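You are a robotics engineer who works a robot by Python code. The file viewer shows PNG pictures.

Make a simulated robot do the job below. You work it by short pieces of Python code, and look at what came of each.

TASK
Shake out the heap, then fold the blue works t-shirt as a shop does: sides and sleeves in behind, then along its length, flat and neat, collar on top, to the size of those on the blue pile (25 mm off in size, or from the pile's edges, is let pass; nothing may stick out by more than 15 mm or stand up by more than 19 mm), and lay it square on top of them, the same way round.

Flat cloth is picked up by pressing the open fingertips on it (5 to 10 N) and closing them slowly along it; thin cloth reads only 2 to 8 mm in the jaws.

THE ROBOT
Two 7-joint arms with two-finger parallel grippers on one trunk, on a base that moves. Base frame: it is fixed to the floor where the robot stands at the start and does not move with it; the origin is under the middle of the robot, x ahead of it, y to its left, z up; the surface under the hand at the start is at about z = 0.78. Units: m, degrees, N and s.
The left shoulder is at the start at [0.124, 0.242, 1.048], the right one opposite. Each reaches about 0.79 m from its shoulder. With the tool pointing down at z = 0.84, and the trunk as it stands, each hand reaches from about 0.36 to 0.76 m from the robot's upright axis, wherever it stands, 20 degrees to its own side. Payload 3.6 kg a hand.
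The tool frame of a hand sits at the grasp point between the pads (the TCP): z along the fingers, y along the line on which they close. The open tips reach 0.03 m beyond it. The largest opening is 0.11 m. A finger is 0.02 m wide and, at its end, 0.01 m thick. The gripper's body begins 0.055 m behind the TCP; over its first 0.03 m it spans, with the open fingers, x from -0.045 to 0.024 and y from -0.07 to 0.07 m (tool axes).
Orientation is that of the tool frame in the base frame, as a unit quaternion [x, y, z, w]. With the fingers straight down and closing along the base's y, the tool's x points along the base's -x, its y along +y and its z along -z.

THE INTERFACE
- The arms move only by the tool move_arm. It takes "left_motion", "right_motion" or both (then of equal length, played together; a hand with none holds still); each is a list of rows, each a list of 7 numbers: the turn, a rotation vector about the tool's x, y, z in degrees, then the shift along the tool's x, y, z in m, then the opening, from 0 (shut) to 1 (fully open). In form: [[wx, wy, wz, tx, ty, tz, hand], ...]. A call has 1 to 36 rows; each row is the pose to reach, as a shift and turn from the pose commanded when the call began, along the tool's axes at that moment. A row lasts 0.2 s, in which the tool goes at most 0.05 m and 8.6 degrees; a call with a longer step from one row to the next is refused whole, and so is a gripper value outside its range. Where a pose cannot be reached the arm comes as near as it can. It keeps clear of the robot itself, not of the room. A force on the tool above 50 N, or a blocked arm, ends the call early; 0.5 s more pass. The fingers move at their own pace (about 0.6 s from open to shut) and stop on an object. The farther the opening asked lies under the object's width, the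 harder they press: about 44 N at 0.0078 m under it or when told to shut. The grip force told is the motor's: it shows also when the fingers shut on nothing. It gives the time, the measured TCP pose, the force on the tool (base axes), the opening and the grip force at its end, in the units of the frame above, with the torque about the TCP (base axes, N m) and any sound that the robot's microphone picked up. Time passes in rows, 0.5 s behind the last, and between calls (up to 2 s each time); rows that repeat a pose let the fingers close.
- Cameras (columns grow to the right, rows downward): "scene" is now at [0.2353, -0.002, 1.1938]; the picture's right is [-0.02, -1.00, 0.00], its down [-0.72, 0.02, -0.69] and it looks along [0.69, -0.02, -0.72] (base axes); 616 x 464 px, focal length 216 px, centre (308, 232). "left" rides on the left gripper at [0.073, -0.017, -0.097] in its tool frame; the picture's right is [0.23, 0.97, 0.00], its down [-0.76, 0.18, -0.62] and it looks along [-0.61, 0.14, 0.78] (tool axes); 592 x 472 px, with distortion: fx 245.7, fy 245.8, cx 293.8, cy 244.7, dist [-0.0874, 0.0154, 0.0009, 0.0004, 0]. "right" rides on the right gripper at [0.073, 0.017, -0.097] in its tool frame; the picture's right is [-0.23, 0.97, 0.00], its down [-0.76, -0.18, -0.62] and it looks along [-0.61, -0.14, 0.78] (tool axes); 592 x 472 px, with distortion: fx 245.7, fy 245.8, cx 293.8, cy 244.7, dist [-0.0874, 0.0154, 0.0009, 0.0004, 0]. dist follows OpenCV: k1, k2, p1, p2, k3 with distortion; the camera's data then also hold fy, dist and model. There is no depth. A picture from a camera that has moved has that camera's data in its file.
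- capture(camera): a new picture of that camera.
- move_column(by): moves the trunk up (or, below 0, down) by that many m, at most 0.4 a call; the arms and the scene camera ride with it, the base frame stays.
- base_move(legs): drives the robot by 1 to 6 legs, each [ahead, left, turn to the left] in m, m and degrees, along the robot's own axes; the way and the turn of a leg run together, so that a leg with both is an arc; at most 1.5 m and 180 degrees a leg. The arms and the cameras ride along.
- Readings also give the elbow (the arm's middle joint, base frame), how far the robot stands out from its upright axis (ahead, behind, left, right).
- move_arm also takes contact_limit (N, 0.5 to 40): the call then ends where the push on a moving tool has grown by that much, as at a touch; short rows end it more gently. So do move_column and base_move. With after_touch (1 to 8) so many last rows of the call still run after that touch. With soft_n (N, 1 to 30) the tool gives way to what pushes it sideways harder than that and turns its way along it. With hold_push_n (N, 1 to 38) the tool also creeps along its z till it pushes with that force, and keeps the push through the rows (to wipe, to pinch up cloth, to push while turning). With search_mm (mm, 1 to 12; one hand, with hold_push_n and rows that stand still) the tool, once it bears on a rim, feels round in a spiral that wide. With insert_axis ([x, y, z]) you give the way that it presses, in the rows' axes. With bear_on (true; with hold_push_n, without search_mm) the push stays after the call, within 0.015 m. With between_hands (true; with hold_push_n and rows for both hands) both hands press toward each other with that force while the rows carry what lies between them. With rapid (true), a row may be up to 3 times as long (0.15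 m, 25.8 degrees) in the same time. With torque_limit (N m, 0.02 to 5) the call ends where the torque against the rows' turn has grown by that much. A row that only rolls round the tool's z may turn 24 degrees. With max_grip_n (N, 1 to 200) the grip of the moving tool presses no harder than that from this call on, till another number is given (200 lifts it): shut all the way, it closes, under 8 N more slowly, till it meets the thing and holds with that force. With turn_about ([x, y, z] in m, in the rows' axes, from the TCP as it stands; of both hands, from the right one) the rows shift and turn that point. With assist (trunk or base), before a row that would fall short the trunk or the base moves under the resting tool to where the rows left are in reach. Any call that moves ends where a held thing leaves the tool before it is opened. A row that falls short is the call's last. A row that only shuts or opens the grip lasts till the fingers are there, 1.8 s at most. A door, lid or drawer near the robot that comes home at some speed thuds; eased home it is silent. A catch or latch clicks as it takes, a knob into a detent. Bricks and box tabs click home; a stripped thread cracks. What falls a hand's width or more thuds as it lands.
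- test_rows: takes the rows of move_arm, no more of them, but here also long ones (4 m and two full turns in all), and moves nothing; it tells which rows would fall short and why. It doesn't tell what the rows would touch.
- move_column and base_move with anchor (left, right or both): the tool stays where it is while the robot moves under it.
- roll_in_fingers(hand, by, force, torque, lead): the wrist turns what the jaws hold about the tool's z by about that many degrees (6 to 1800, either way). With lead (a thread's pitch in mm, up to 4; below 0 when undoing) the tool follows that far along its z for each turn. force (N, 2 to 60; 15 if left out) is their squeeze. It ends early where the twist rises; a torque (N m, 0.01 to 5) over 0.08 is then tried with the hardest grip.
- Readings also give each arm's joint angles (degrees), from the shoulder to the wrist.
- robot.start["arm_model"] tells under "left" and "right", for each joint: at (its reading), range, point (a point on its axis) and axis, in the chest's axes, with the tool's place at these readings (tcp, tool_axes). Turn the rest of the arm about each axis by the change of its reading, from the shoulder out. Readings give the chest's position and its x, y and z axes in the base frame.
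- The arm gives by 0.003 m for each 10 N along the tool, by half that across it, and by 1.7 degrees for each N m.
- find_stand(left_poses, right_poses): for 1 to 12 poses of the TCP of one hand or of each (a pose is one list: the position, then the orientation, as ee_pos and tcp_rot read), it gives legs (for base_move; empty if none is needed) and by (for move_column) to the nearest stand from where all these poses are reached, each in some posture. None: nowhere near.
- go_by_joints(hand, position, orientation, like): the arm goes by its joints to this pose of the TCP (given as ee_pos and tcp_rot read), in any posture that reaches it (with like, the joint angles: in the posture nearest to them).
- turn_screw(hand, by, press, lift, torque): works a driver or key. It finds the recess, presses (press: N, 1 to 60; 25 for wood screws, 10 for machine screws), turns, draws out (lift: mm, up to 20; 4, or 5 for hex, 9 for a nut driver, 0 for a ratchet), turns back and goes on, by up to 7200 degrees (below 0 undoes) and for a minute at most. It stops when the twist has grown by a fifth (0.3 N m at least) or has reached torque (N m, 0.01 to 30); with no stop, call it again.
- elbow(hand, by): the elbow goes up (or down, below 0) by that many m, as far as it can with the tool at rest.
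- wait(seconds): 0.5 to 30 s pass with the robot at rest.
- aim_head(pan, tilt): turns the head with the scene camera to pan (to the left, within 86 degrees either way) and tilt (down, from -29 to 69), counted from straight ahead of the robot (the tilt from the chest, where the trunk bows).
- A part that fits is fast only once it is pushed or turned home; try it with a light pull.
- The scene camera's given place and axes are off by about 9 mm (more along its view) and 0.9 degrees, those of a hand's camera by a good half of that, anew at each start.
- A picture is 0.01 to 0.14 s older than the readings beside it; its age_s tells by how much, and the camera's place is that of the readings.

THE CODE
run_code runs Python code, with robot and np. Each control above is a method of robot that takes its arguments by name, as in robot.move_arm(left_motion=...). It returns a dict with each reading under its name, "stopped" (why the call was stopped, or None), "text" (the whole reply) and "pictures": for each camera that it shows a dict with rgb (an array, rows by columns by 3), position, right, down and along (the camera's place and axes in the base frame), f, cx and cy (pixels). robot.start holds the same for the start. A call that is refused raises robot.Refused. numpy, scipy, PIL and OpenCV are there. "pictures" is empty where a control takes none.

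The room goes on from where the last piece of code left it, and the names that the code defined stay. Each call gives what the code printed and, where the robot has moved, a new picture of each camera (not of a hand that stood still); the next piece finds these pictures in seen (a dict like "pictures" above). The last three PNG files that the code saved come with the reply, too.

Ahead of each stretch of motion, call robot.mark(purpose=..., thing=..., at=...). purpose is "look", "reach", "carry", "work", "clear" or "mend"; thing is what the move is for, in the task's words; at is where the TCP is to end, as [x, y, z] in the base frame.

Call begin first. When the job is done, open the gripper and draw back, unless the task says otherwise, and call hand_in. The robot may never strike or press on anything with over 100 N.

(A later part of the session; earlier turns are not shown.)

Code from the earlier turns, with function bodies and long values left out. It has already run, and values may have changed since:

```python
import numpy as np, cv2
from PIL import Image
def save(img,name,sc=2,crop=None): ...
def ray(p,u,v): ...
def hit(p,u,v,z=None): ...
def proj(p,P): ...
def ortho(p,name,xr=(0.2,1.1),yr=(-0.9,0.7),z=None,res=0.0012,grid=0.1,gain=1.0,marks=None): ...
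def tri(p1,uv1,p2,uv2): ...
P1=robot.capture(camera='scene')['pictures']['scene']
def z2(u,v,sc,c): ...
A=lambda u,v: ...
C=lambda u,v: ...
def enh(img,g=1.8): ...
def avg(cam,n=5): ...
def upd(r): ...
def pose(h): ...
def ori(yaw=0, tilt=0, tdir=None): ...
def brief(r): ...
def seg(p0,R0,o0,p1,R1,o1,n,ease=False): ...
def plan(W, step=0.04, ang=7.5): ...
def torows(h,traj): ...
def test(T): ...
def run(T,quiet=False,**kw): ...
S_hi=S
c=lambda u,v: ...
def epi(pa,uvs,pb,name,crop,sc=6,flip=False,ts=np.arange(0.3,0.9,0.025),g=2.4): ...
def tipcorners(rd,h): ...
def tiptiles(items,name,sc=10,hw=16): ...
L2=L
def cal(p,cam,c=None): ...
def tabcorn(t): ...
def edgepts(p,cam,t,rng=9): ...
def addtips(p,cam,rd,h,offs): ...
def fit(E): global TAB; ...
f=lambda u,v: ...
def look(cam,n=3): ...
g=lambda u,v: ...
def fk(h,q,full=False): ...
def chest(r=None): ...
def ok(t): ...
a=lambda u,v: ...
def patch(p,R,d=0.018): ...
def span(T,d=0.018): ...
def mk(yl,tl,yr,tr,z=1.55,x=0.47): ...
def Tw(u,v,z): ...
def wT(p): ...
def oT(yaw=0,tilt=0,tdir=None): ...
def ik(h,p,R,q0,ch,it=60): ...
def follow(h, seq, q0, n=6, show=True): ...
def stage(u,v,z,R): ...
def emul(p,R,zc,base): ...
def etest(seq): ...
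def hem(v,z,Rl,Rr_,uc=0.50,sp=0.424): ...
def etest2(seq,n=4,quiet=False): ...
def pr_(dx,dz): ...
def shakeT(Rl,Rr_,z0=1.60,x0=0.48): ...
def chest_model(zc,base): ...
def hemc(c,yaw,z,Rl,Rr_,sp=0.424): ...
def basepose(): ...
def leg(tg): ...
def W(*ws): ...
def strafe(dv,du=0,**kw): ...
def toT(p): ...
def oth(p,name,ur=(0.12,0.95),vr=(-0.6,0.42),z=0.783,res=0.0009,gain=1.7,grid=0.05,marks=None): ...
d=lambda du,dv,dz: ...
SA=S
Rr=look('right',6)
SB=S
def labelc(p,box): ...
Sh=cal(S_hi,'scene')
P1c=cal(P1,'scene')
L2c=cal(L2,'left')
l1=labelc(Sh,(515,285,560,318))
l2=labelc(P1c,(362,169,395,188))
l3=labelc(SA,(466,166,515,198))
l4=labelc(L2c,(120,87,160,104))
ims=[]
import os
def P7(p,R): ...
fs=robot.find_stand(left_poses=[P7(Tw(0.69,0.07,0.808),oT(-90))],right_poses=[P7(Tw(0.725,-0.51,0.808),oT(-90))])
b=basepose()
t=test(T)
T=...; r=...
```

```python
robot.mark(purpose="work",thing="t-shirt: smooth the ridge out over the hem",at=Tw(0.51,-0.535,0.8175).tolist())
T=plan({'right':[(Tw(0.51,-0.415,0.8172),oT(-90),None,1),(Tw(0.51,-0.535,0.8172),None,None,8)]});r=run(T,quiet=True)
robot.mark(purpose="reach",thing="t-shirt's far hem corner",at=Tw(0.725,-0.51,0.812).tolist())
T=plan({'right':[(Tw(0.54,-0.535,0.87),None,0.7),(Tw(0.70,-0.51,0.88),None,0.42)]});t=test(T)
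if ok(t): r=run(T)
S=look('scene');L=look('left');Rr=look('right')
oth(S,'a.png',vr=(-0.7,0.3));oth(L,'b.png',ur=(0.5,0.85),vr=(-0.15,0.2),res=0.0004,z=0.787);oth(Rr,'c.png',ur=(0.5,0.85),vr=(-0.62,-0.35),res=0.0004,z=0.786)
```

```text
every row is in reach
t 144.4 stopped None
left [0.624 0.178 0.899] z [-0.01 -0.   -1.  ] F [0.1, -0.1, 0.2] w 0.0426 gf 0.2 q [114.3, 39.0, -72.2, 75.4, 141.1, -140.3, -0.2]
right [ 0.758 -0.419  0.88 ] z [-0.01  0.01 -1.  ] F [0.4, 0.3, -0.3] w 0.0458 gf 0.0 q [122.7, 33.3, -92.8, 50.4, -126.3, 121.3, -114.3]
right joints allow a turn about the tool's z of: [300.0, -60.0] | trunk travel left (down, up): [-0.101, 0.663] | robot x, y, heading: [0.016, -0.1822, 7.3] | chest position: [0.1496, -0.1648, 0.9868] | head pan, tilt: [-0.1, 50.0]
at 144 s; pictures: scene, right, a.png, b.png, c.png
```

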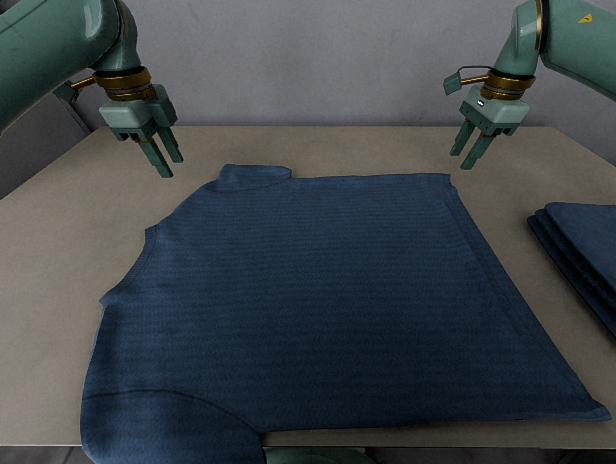

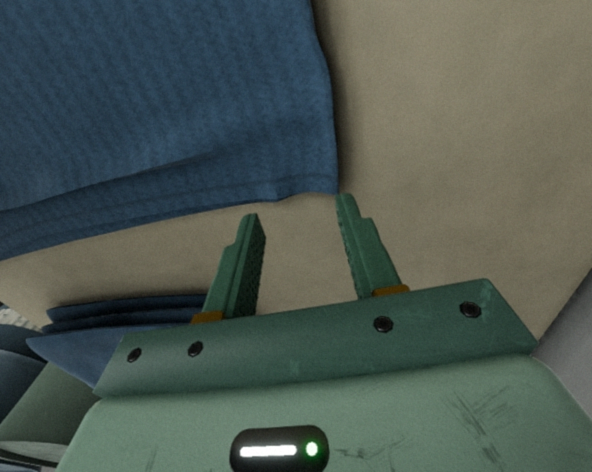

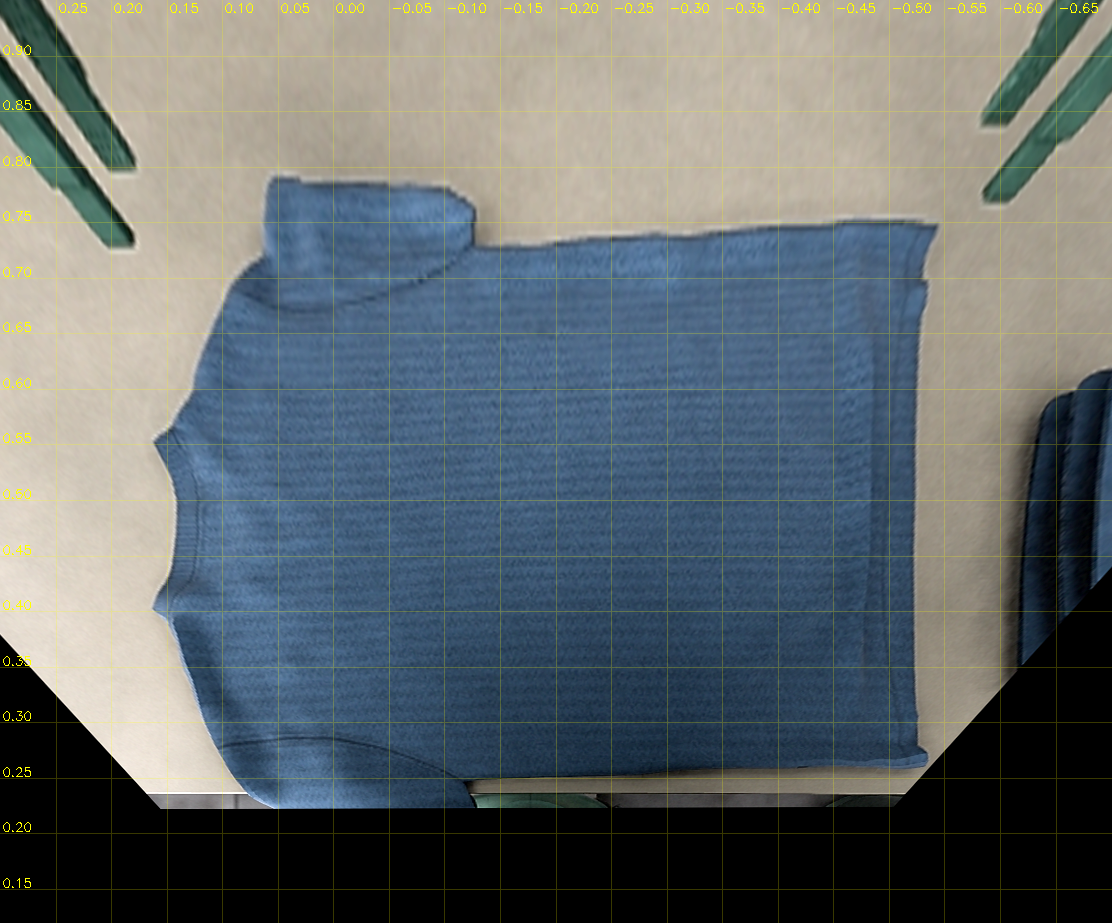

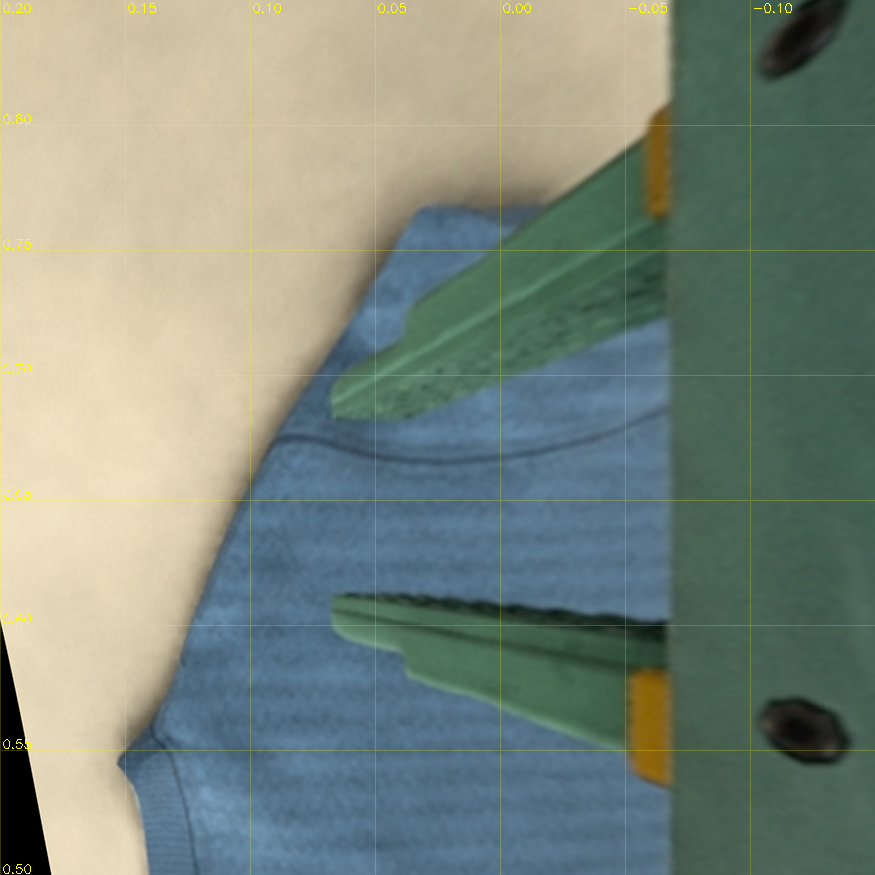

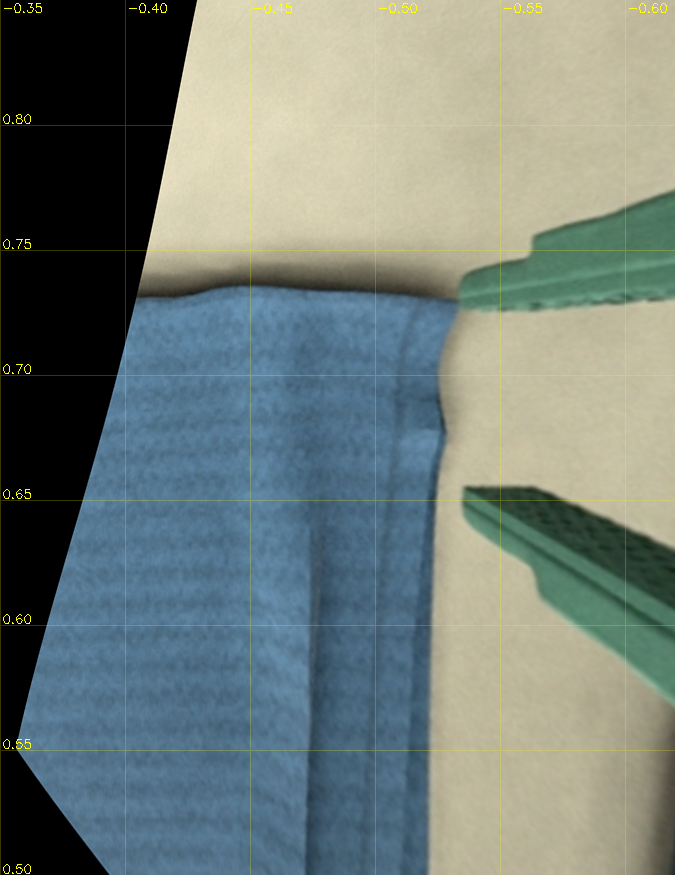

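```python
def pinch(spec,force=7,z0=0.819,n=6):
    # spec: {hand:(u,v,yaw,opening_m,(du,dv) shift of the TCP while closing[,z])}
    A={h:[(Tw(q[0],q[1],(q[5] if len(q)>5 else z0)+0.03),oT(q[2]),q[3]/0.11),(Tw(q[0],q[1],q[5] if len(q)>5 else z0),None,None,2)] for h,q in spec.items()}
    T=plan(A);t=test(T)
    if not ok(t): return None
    r=run(T)
    if r['stopped']: return r
    T={}
    for h,q in spec.items():
        p,R=pose(h);R=oT(q[2]);p=np.r_[Tw(q[0],q[1],0)[:2],p[2]];o=q[3]/0.11;d=Tw(q[4][0],q[4][1],0)
        T[h]=[(p,R,o)]*5+[(p+d*i/n,R,o*(1-i/n)) for i in range(1,n+1)]+[(p+d,R,0.0)]*2
    return run(T,hold_push_n=force)
robot.mark(purpose="reach",thing="t-shirt's far shoulder and hem corner",at=Tw(0.718,-0.512,0.812).tolist())
r=pinch({'left':(0.692,0.062,-90,0.042,(-0.016,0)),'right':(0.718,-0.512,-90,0.044,(-0.017,0))})
print(wT(pose('left')[0]),wT(pose('right')[0]))
L=look('left',2);Rr=look('right',2);save(enh(L['rgb'],1.8),'a.png',3,crop=(130,60,450,310));save(enh(Rr['rgb'],1.8),'b.png',3,crop=(130,60,450,310))
```

```text
every row is in reach
t 145.6 stopped None
left [0.678 0.148 0.819] z [ 0.   -0.01 -1.  ] F [0.1, 0.3, -0.1] w 0.0426 gf 0.1 q [104.0, 27.2, -66.1, 60.9, 120.6, -130.1, -12.7]
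right [ 0.777 -0.418  0.819] z [ 0. -0. -1.] F [0.0, -0.1, -0.2] w 0.0458 gf 0.0 q [115.7, 30.2, -91.2, 44.0, -125.5, 112.8, -113.0]
left joints allow a turn about the tool's z of: [170.0, -200.0] | right joints allow a turn about the tool's z of: [290.0, -60.0] | trunk travel left (down, up): [-0.101, 0.663] | robot x, y, heading: [0.016, -0.1822, 7.3] | chest position: [0.1496, -0.1646, 0.9868] | head pan, tilt: [-0.1, 50.0]
t 148.4 stopped None
left [0.664 0.145 0.814] z [ 0.01  0.   -1.  ] F [1.8, 0.3, 7.1] w 0.0034 gf 44.4 q [102.8, 30.0, -66.9, 67.4, 121.8, -129.9, -9.7]
right [ 0.759 -0.42   0.814] z [ 0.01 -0.   -1.  ] F [1.7, 0.5, 7.5] w 0.0034 gf 37.9 q [115.0, 35.4, -90.5, 54.6, -125.9, 112.3, -107.1]
left joints allow a turn about the tool's z of: [180.0, -210.0] | right joints allow a turn about the tool's z of: [290.0, -70.0] | trunk travel left (down, up): [-0.101, 0.663] | robot x, y, heading: [0.016, -0.1822, 7.3] | chest position: [0.1491, -0.1646, 0.987] | head pan, tilt: [-0.1, 50.0]
[0.67682349 0.06128797 0.8144    ] [ 0.70067151 -0.51165664  0.8141    ]
at 148 s; pictures: scene, right, left, a.png, b.png
```

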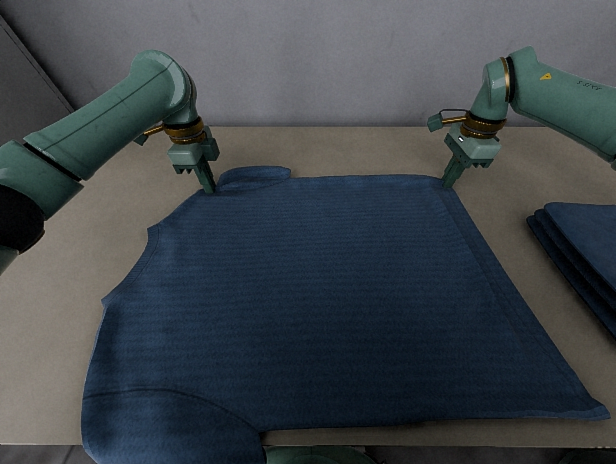

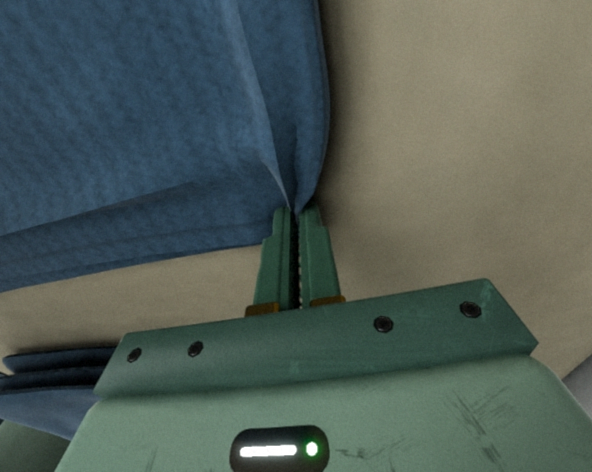

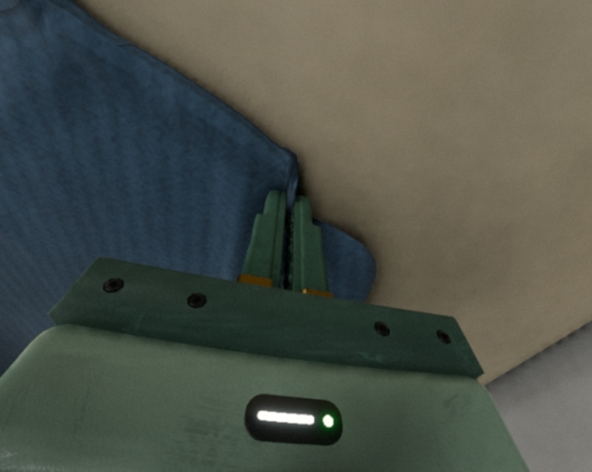

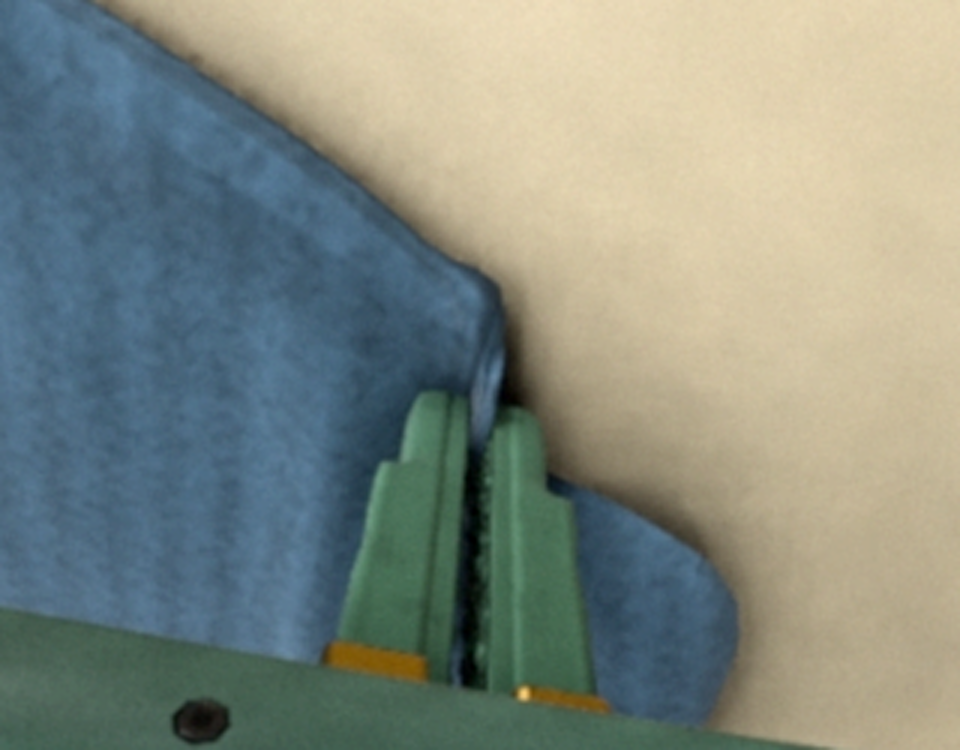

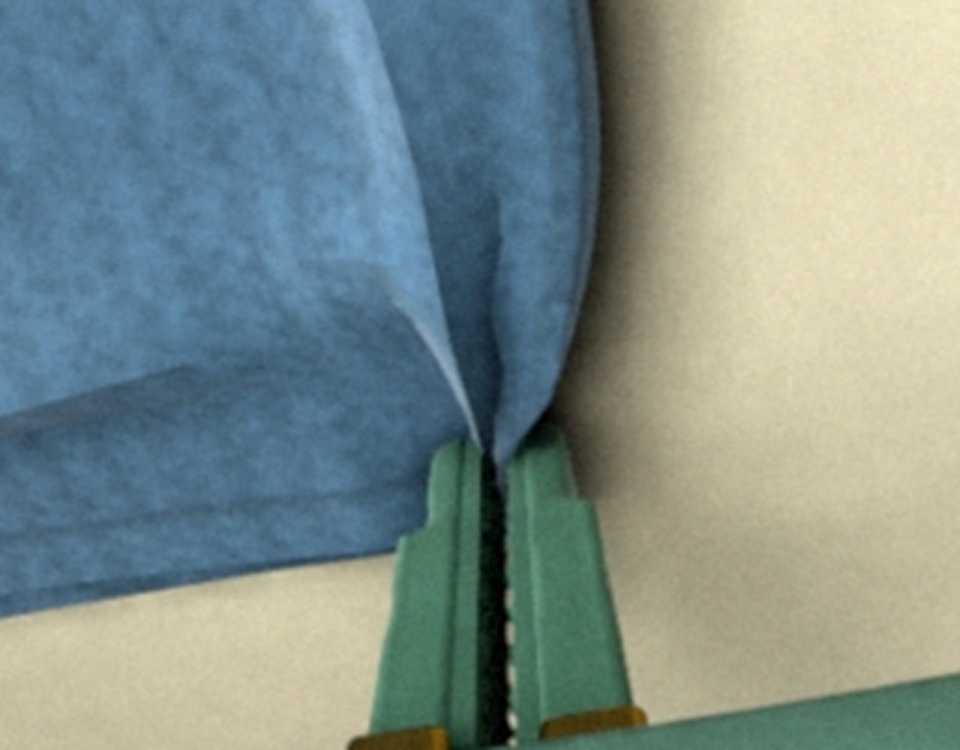

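```python
def tipw(u,v,z,R,o=0.0,n=1): return (patch(Tw(u,v,z),R,0.03),R,o,n)
robot.mark(purpose="work",thing="t-shirt: fold the far side in",at=Tw(0.555,-0.515,0.825).tolist())
vl,vr_=0.064,-0.516
way=[(0.668,0.812,3),(0.638,0.868,12),(0.598,0.912,20)]
T=plan({'left':[tipw(u,vl,z,oT(-90,t,0)) for u,z,t in way],'right':[tipw(u+0.023,vr_,z,oT(-90,t,0)) for u,z,t in way]},step=0.022)
t=test(T)
if ok(t):
    r=run(T);S=look('scene',2);L=look('left',2);save(enh(S['rgb'],2.0),'a.png',3,crop=(80,80,520,330));save(enh(L['rgb'],1.8),'b.png',2)
```

```text
every row is in reach
t 150.6 stopped None
left [0.576 0.137 0.937] z [ 0.33  0.04 -0.94] F [0.0, -0.1, -0.1] w 0.0034 gf 44.3 q [114.5, 48.8, -67.0, 107.0, 128.3, -128.8, 11.4]
right [ 0.671 -0.436  0.937] z [ 0.33  0.04 -0.94] F [0.0, 0.4, 0.0] w 0.0032 gf 38.1 q [125.7, 59.8, -82.7, 99.5, -130.0, 113.2, -87.3]
left joints allow a turn about the tool's z of: [200.0, -190.0] | right joints allow a turn about the tool's z of: [280.0, -90.0] | trunk travel left (down, up): [-0.101, 0.663] | robot x, y, heading: [0.016, -0.1822, 7.3] | chest position: [0.1496, -0.1644, 0.9867] | head pan, tilt: [-0.1, 50.0]
at 152 s; pictures: scene, right, left, a.png, b.png
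```

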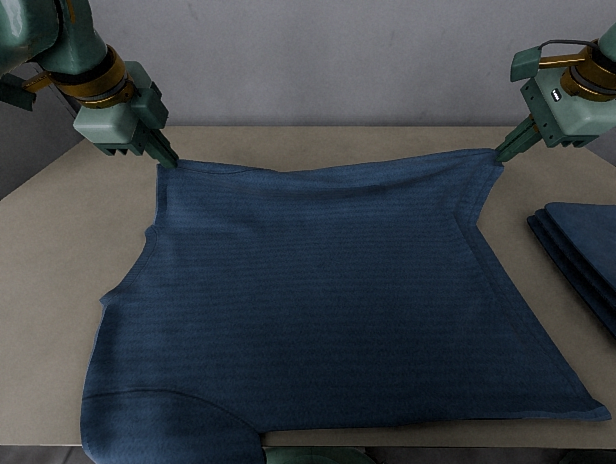

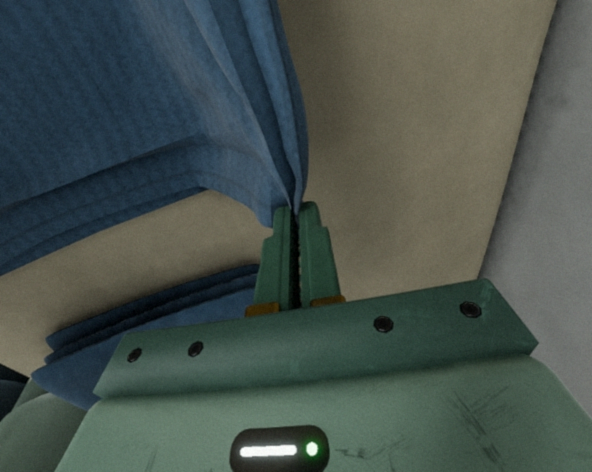

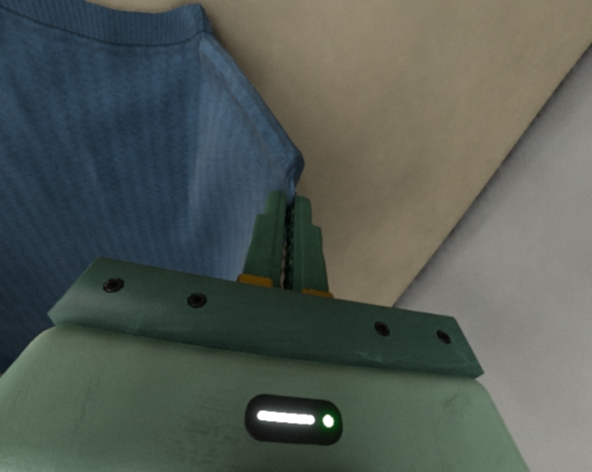

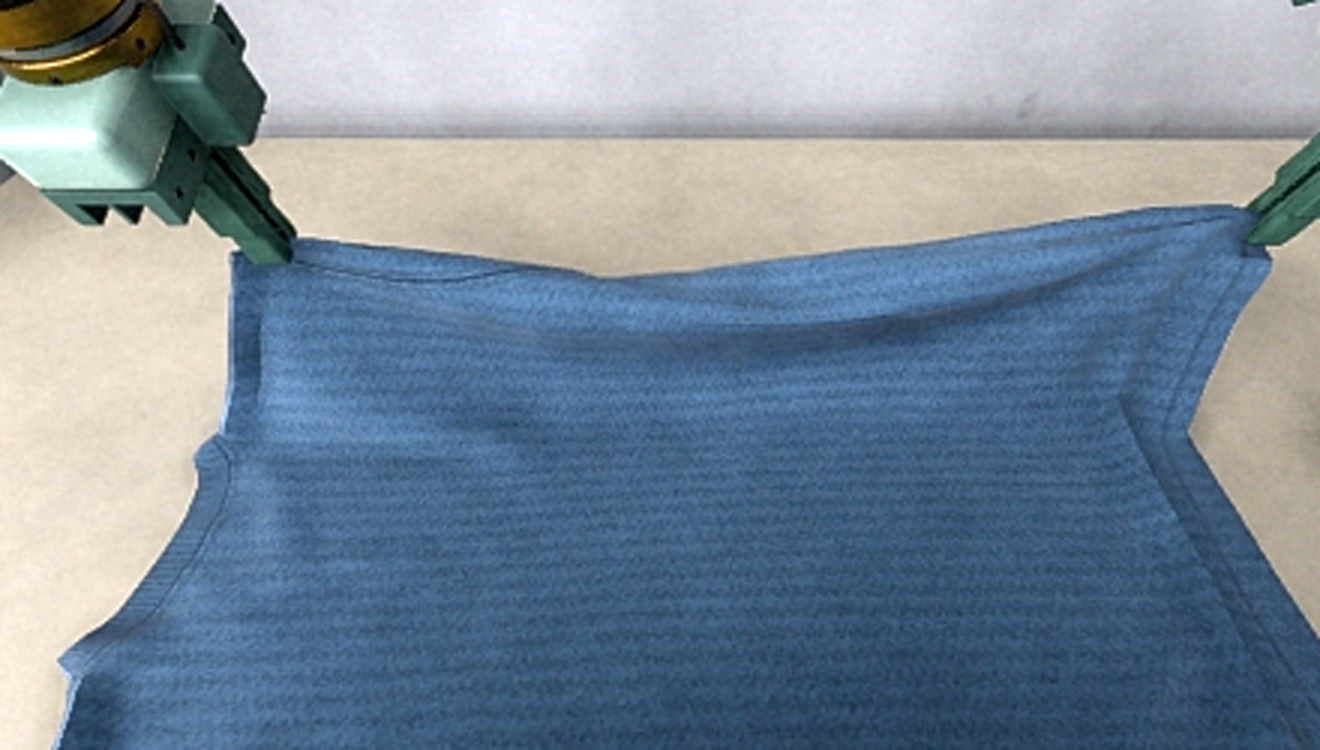

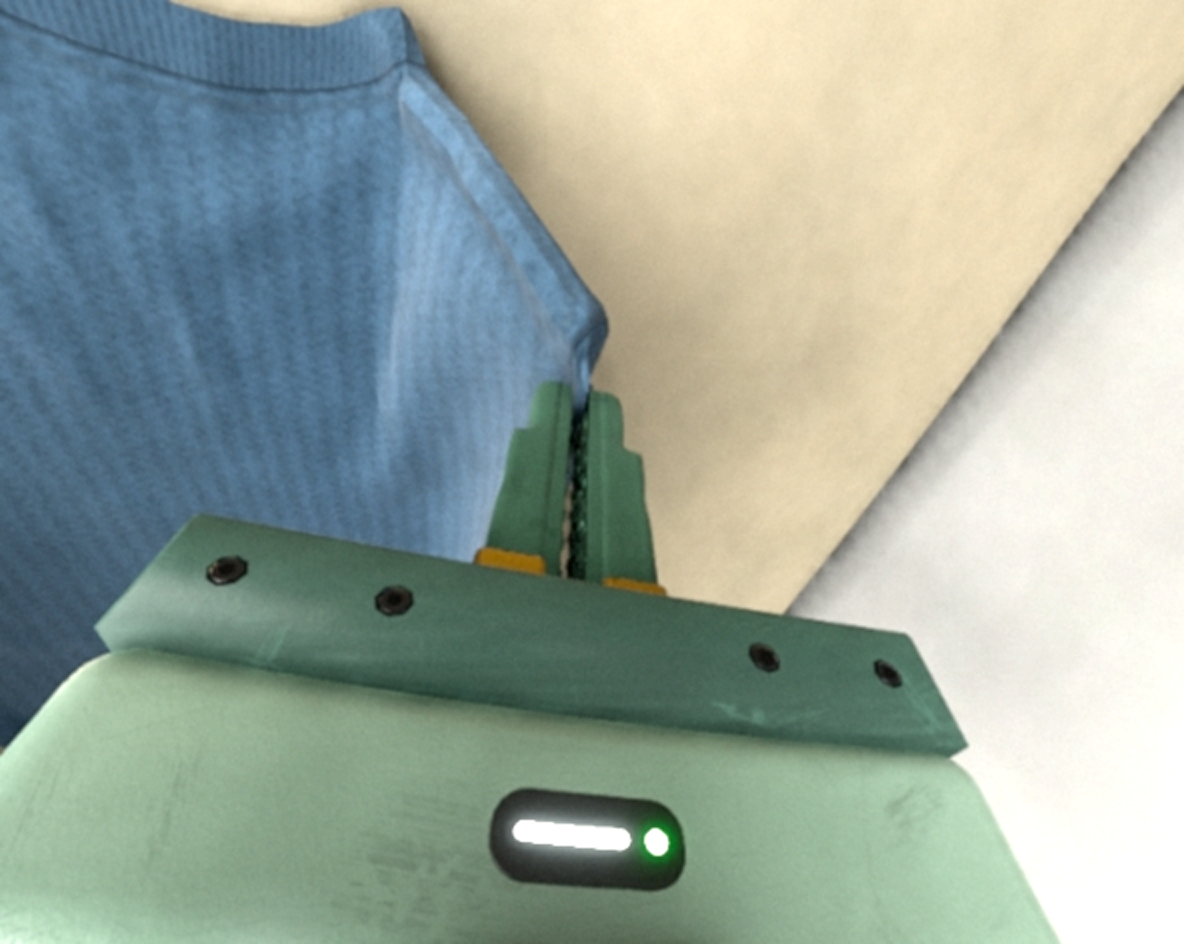

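```python
vl,vr_=0.069,-0.524
T=plan({'left':[tipw(0.595,vl,0.918,oT(-90,22,0),n=2)],'right':[tipw(0.618,vr_,0.918,oT(-90,22,0),n=2)]})
r=run(T);S=look('scene',2);save(enh(S['rgb'],2.0),'a.png',3,crop=(80,80,520,330))
```

```text
t 152.7 stopped None
left [0.57  0.142 0.946] z [ 0.37  0.05 -0.93] F [0.2, -0.4, -0.4] w 0.0034 gf 44.4 q [114.4, 50.7, -65.5, 109.8, 126.8, -128.0, 10.8]
right [ 0.668 -0.444  0.946] z [ 0.38  0.05 -0.93] F [0.3, 0.7, -0.4] w 0.0032 gf 37.9 q [126.1, 61.9, -81.7, 101.5, -130.4, 112.1, -86.9]
left joints allow a turn about the tool's z of: [200.0, -180.0] | right joints allow a turn about the tool's z of: [280.0, -90.0] | trunk travel left (down, up): [-0.101, 0.663] | robot x, y, heading: [0.016, -0.1822, 7.3] | chest position: [0.1495, -0.1645, 0.9868] | head pan, tilt: [-0.1, 50.0]
at 154 s; pictures: scene, right, left, a.png
```

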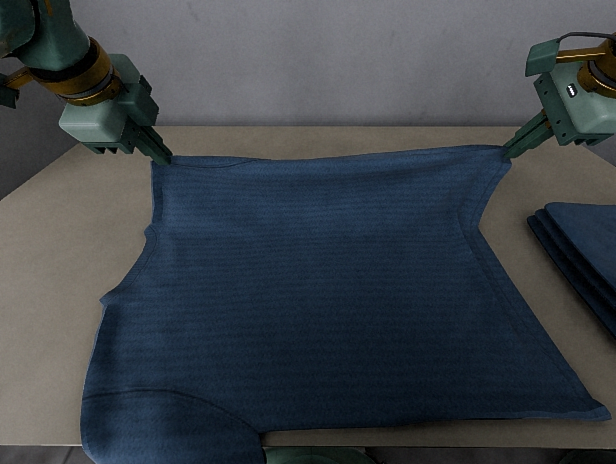

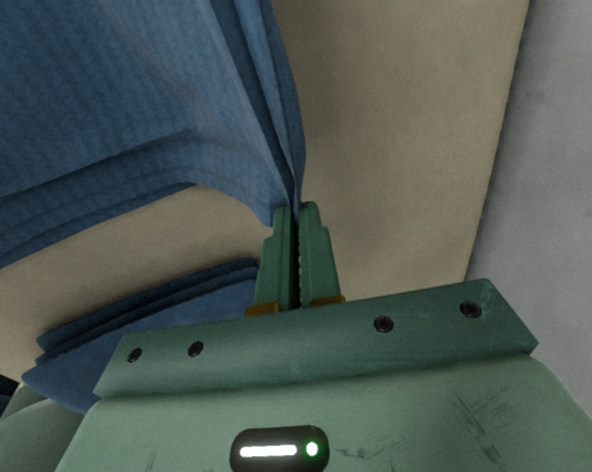

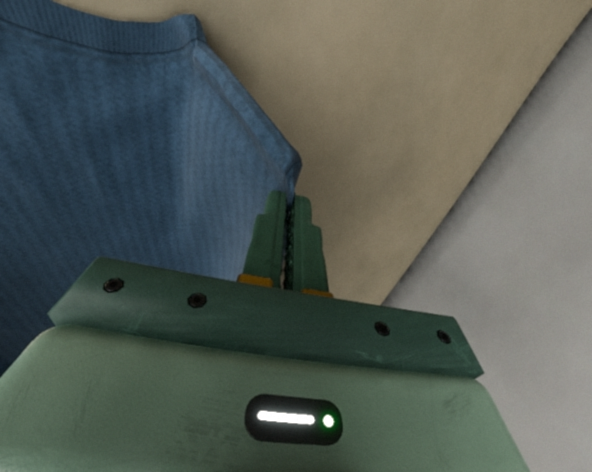

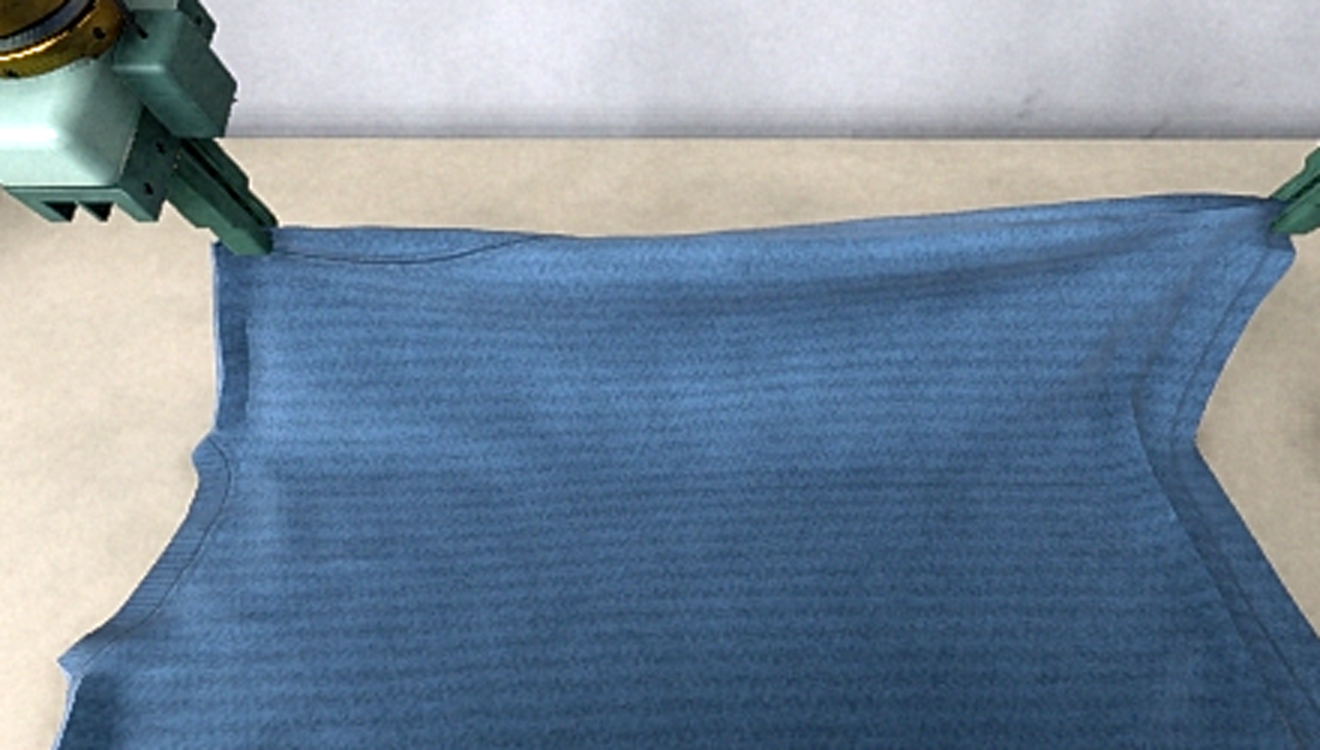

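```python
vl,vr_=0.068,-0.523
way=[(0.601,0.875,28),(0.597,0.845,32),(0.577,0.823,37),(0.557,0.806,40)]
T=plan({'left':[tipw(u,vl,z,oT(-90,t,0)) for u,z,t in way],'right':[tipw(u+dd,vr_,z,oT(-90,t,0)) for (u,z,t),dd in zip(way,(0.023,0.021,0.018,0.015))]},step=0.016)
t=test(T)
if ok(t):
    r=run(T);S=look('scene',3);oth(S,'a.png',vr=(-0.7,0.3),z=0.79);save(enh(S['rgb'],2.0),'b.png',3,crop=(80,80,520,330))
```

```text
every row is in reach
t 157.0 stopped None
left [0.525 0.135 0.829] z [ 0.64  0.08 -0.76] F [0.4, 0.0, -0.2] w 0.0032 gf 43.9 q [84.1, 62.5, -60.0, 137.9, 81.1, -106.7, 11.7]
right [ 0.613 -0.45   0.828] z [ 0.63  0.09 -0.77] F [-0.1, 0.5, -0.6] w 0.0031 gf 37.4 q [102.4, 81.1, -80.6, 131.3, -145.7, 78.4, -55.3]
left joints allow a turn about the tool's z of: [180.0, -160.0] | right joints allow a turn about the tool's z of: [230.0, -120.0] | trunk travel left (down, up): [-0.101, 0.663] | robot x, y, heading: [0.016, -0.1822, 7.3] | chest position: [0.1491, -0.1647, 0.9877] | head pan, tilt: [-0.1, 50.0]
at 157 s; pictures: scene, right, left, a.png, b.png
```

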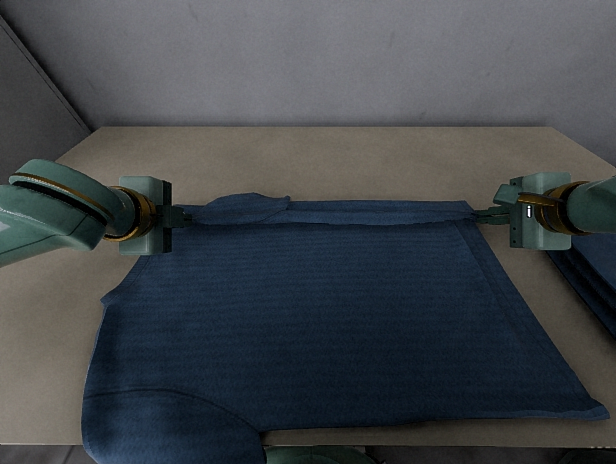

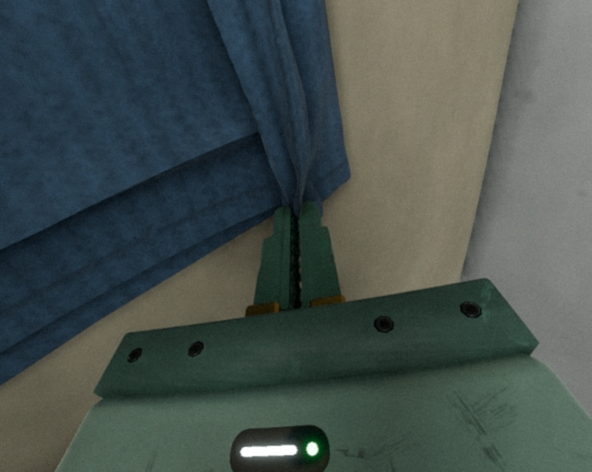

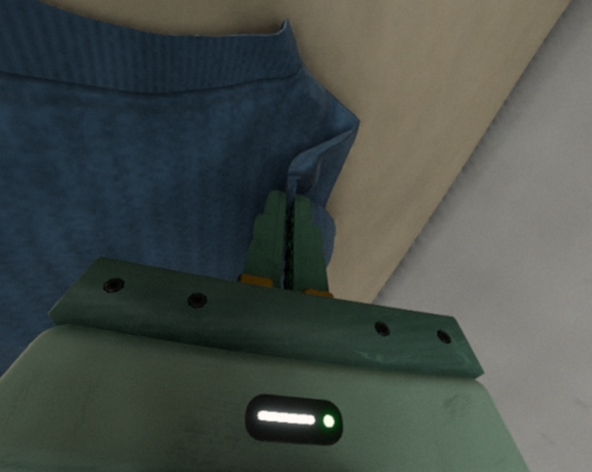

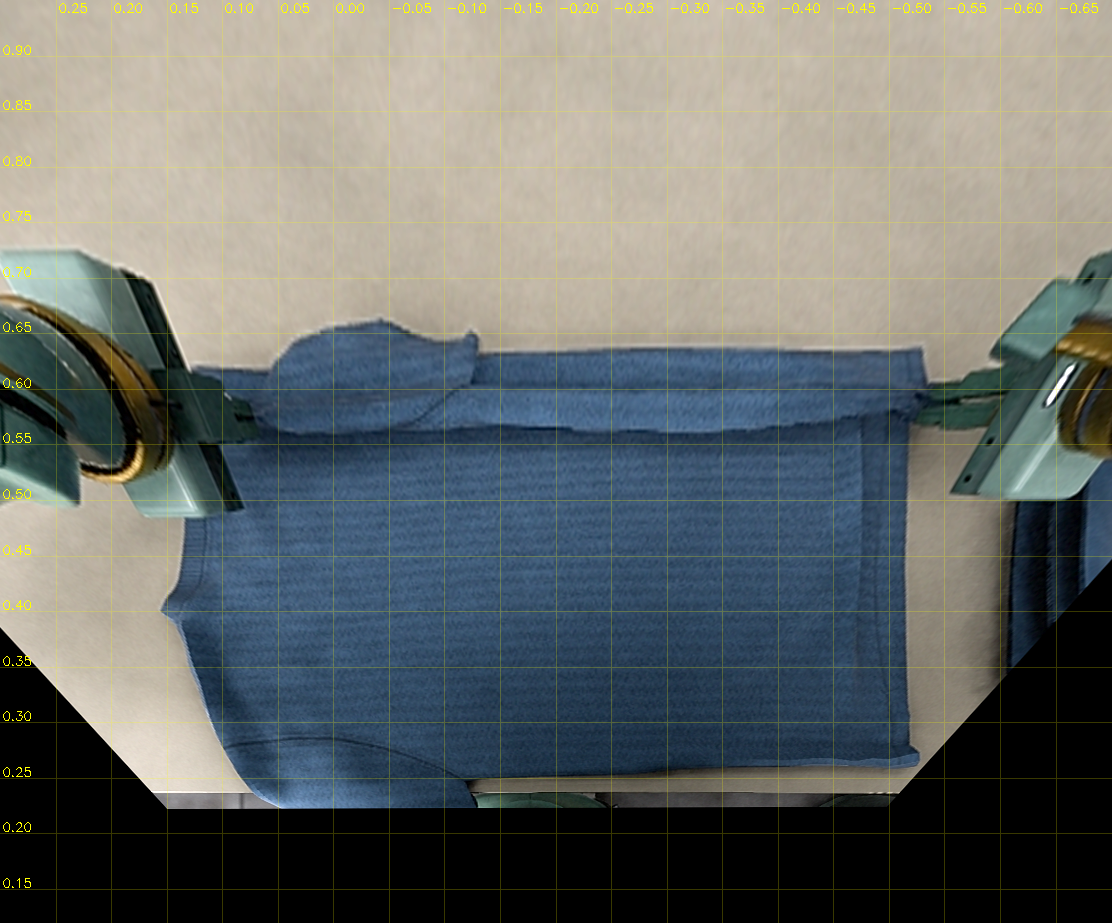

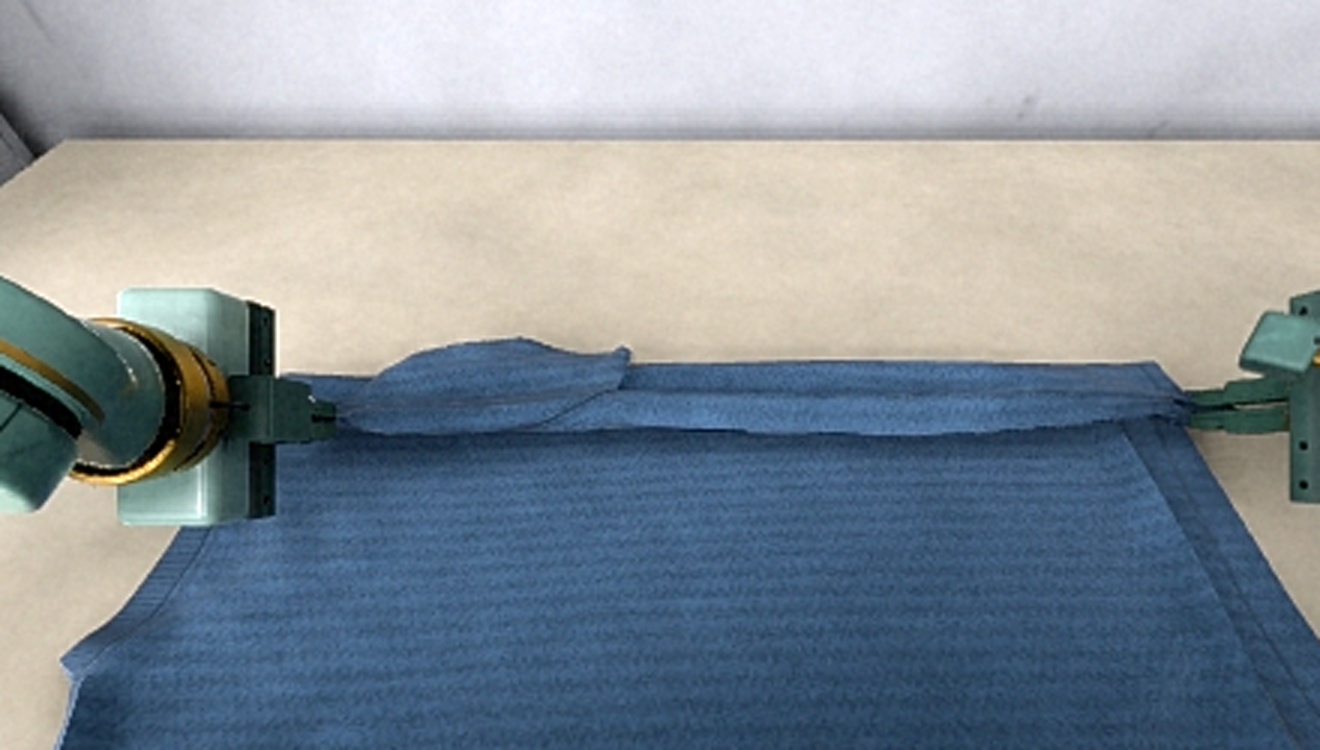

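```python
S=look('scene',8);L=look('left',4);Rr=look('right',4)
save(enh(S['rgb'],2.6),'a.png',9,crop=(170,175,310,245));save(enh(L['rgb'],2.2),'b.png',4,crop=(200,60,450,310));save(enh(Rr['rgb'],2.2),'c.png',4,crop=(170,0,420,250))
```

```text
at 157 s; pictures: a.png, b.png, c.png
```

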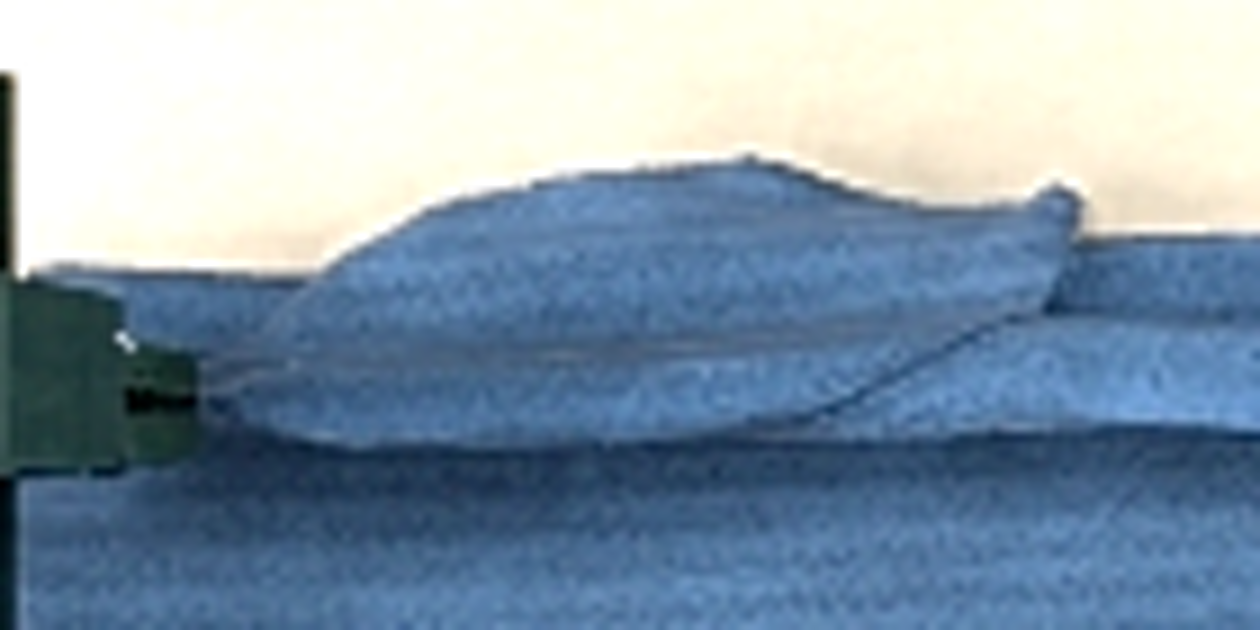

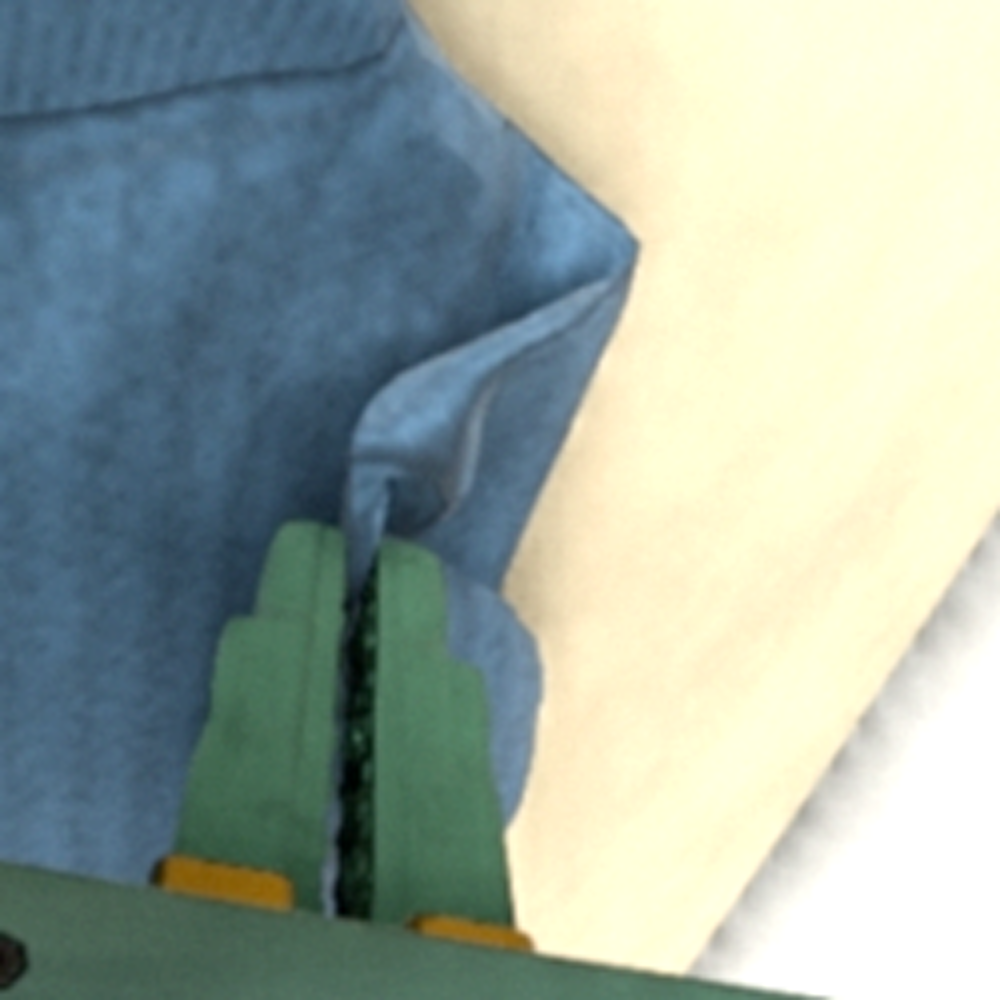

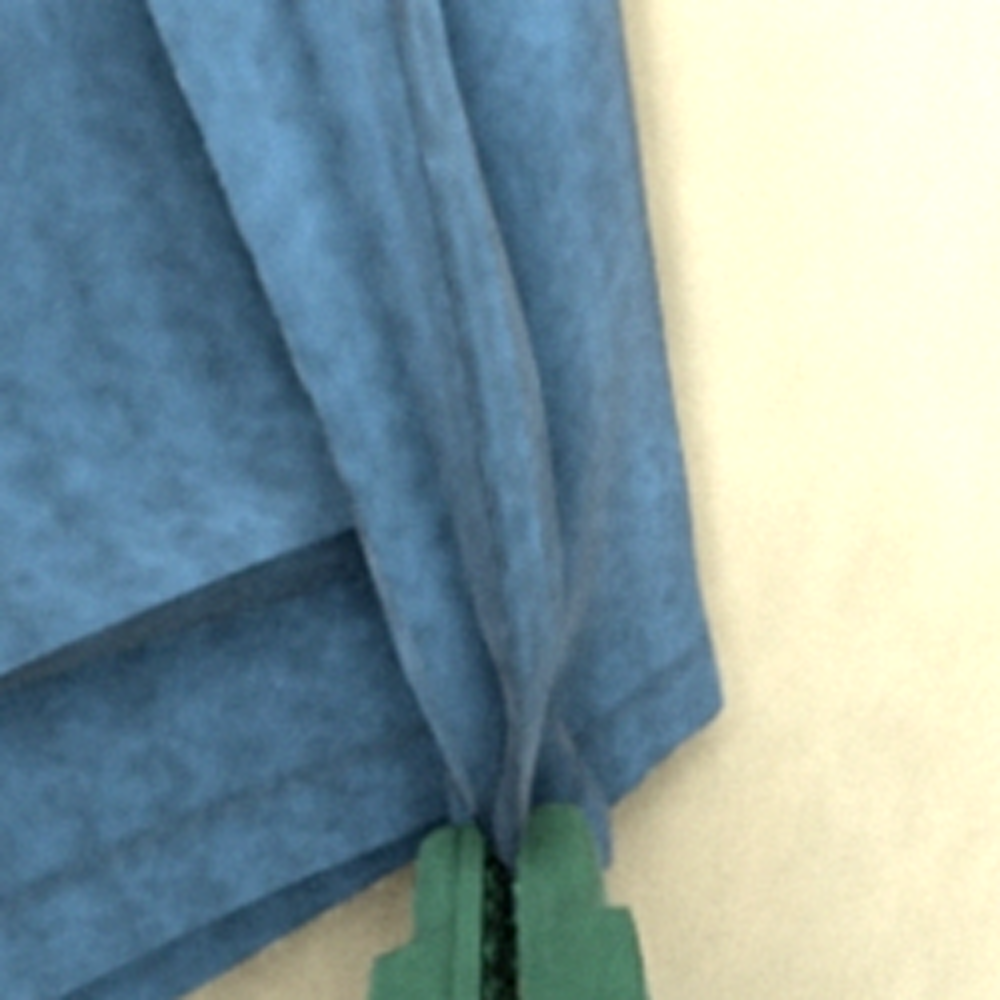

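```python
robot.mark(purpose="reach",thing="t-shirt's far sleeve cuff",at=Tw(0.65,-0.04,0.815).tolist())
T=plan({'left':[tipw(0.557,0.068,0.812,oT(-90,38,0),0.22,2),tipw(0.548,0.072,0.84,oT(-90,30,0),0.3),tipw(0.60,0.05,0.89,oT(-90,10,0),0.4),tipw(0.69,0.0,0.885,oT(-90),0.6)]})
t=test(T)
if ok(t):
    r=run(T);S=look('scene',4);L=look('left',4)
    save(enh(L['rgb'],2.0),'a.png',3,crop=(80,20,480,320));oth(L,'b.png',ur=(0.48,0.78),vr=(-0.2,0.17),res=0.0004,z=0.795);oth(S,'c.png',ur=(0.48,0.78),vr=(-0.2,0.17),res=0.0004,z=0.795)
```

```text
every row is in reach
t 159.8 stopped None
left [0.684 0.086 0.916] z [-0.    0.01 -1.  ] F [0.1, 0.2, -0.2] w 0.0662 gf 0.1 q [117.6, 17.8, -72.1, 53.1, 135.9, -139.9, -2.1]
right [ 0.613 -0.45   0.829] z [ 0.64  0.09 -0.77] F [-0.1, 0.4, -0.4] w 0.0031 gf 37.4 q [102.2, 81.2, -80.6, 131.5, -146.0, 78.1, -55.0]
left joints allow a turn about the tool's z of: [180.0, -200.0] | trunk travel left (down, up): [-0.101, 0.663] | robot x, y, heading: [0.0159, -0.1822, 7.3] | chest position: [0.149, -0.1645, 0.9877] | head pan, tilt: [-0.1, 50.0]
at 160 s; pictures: scene, left, a.png, b.png, c.png
```

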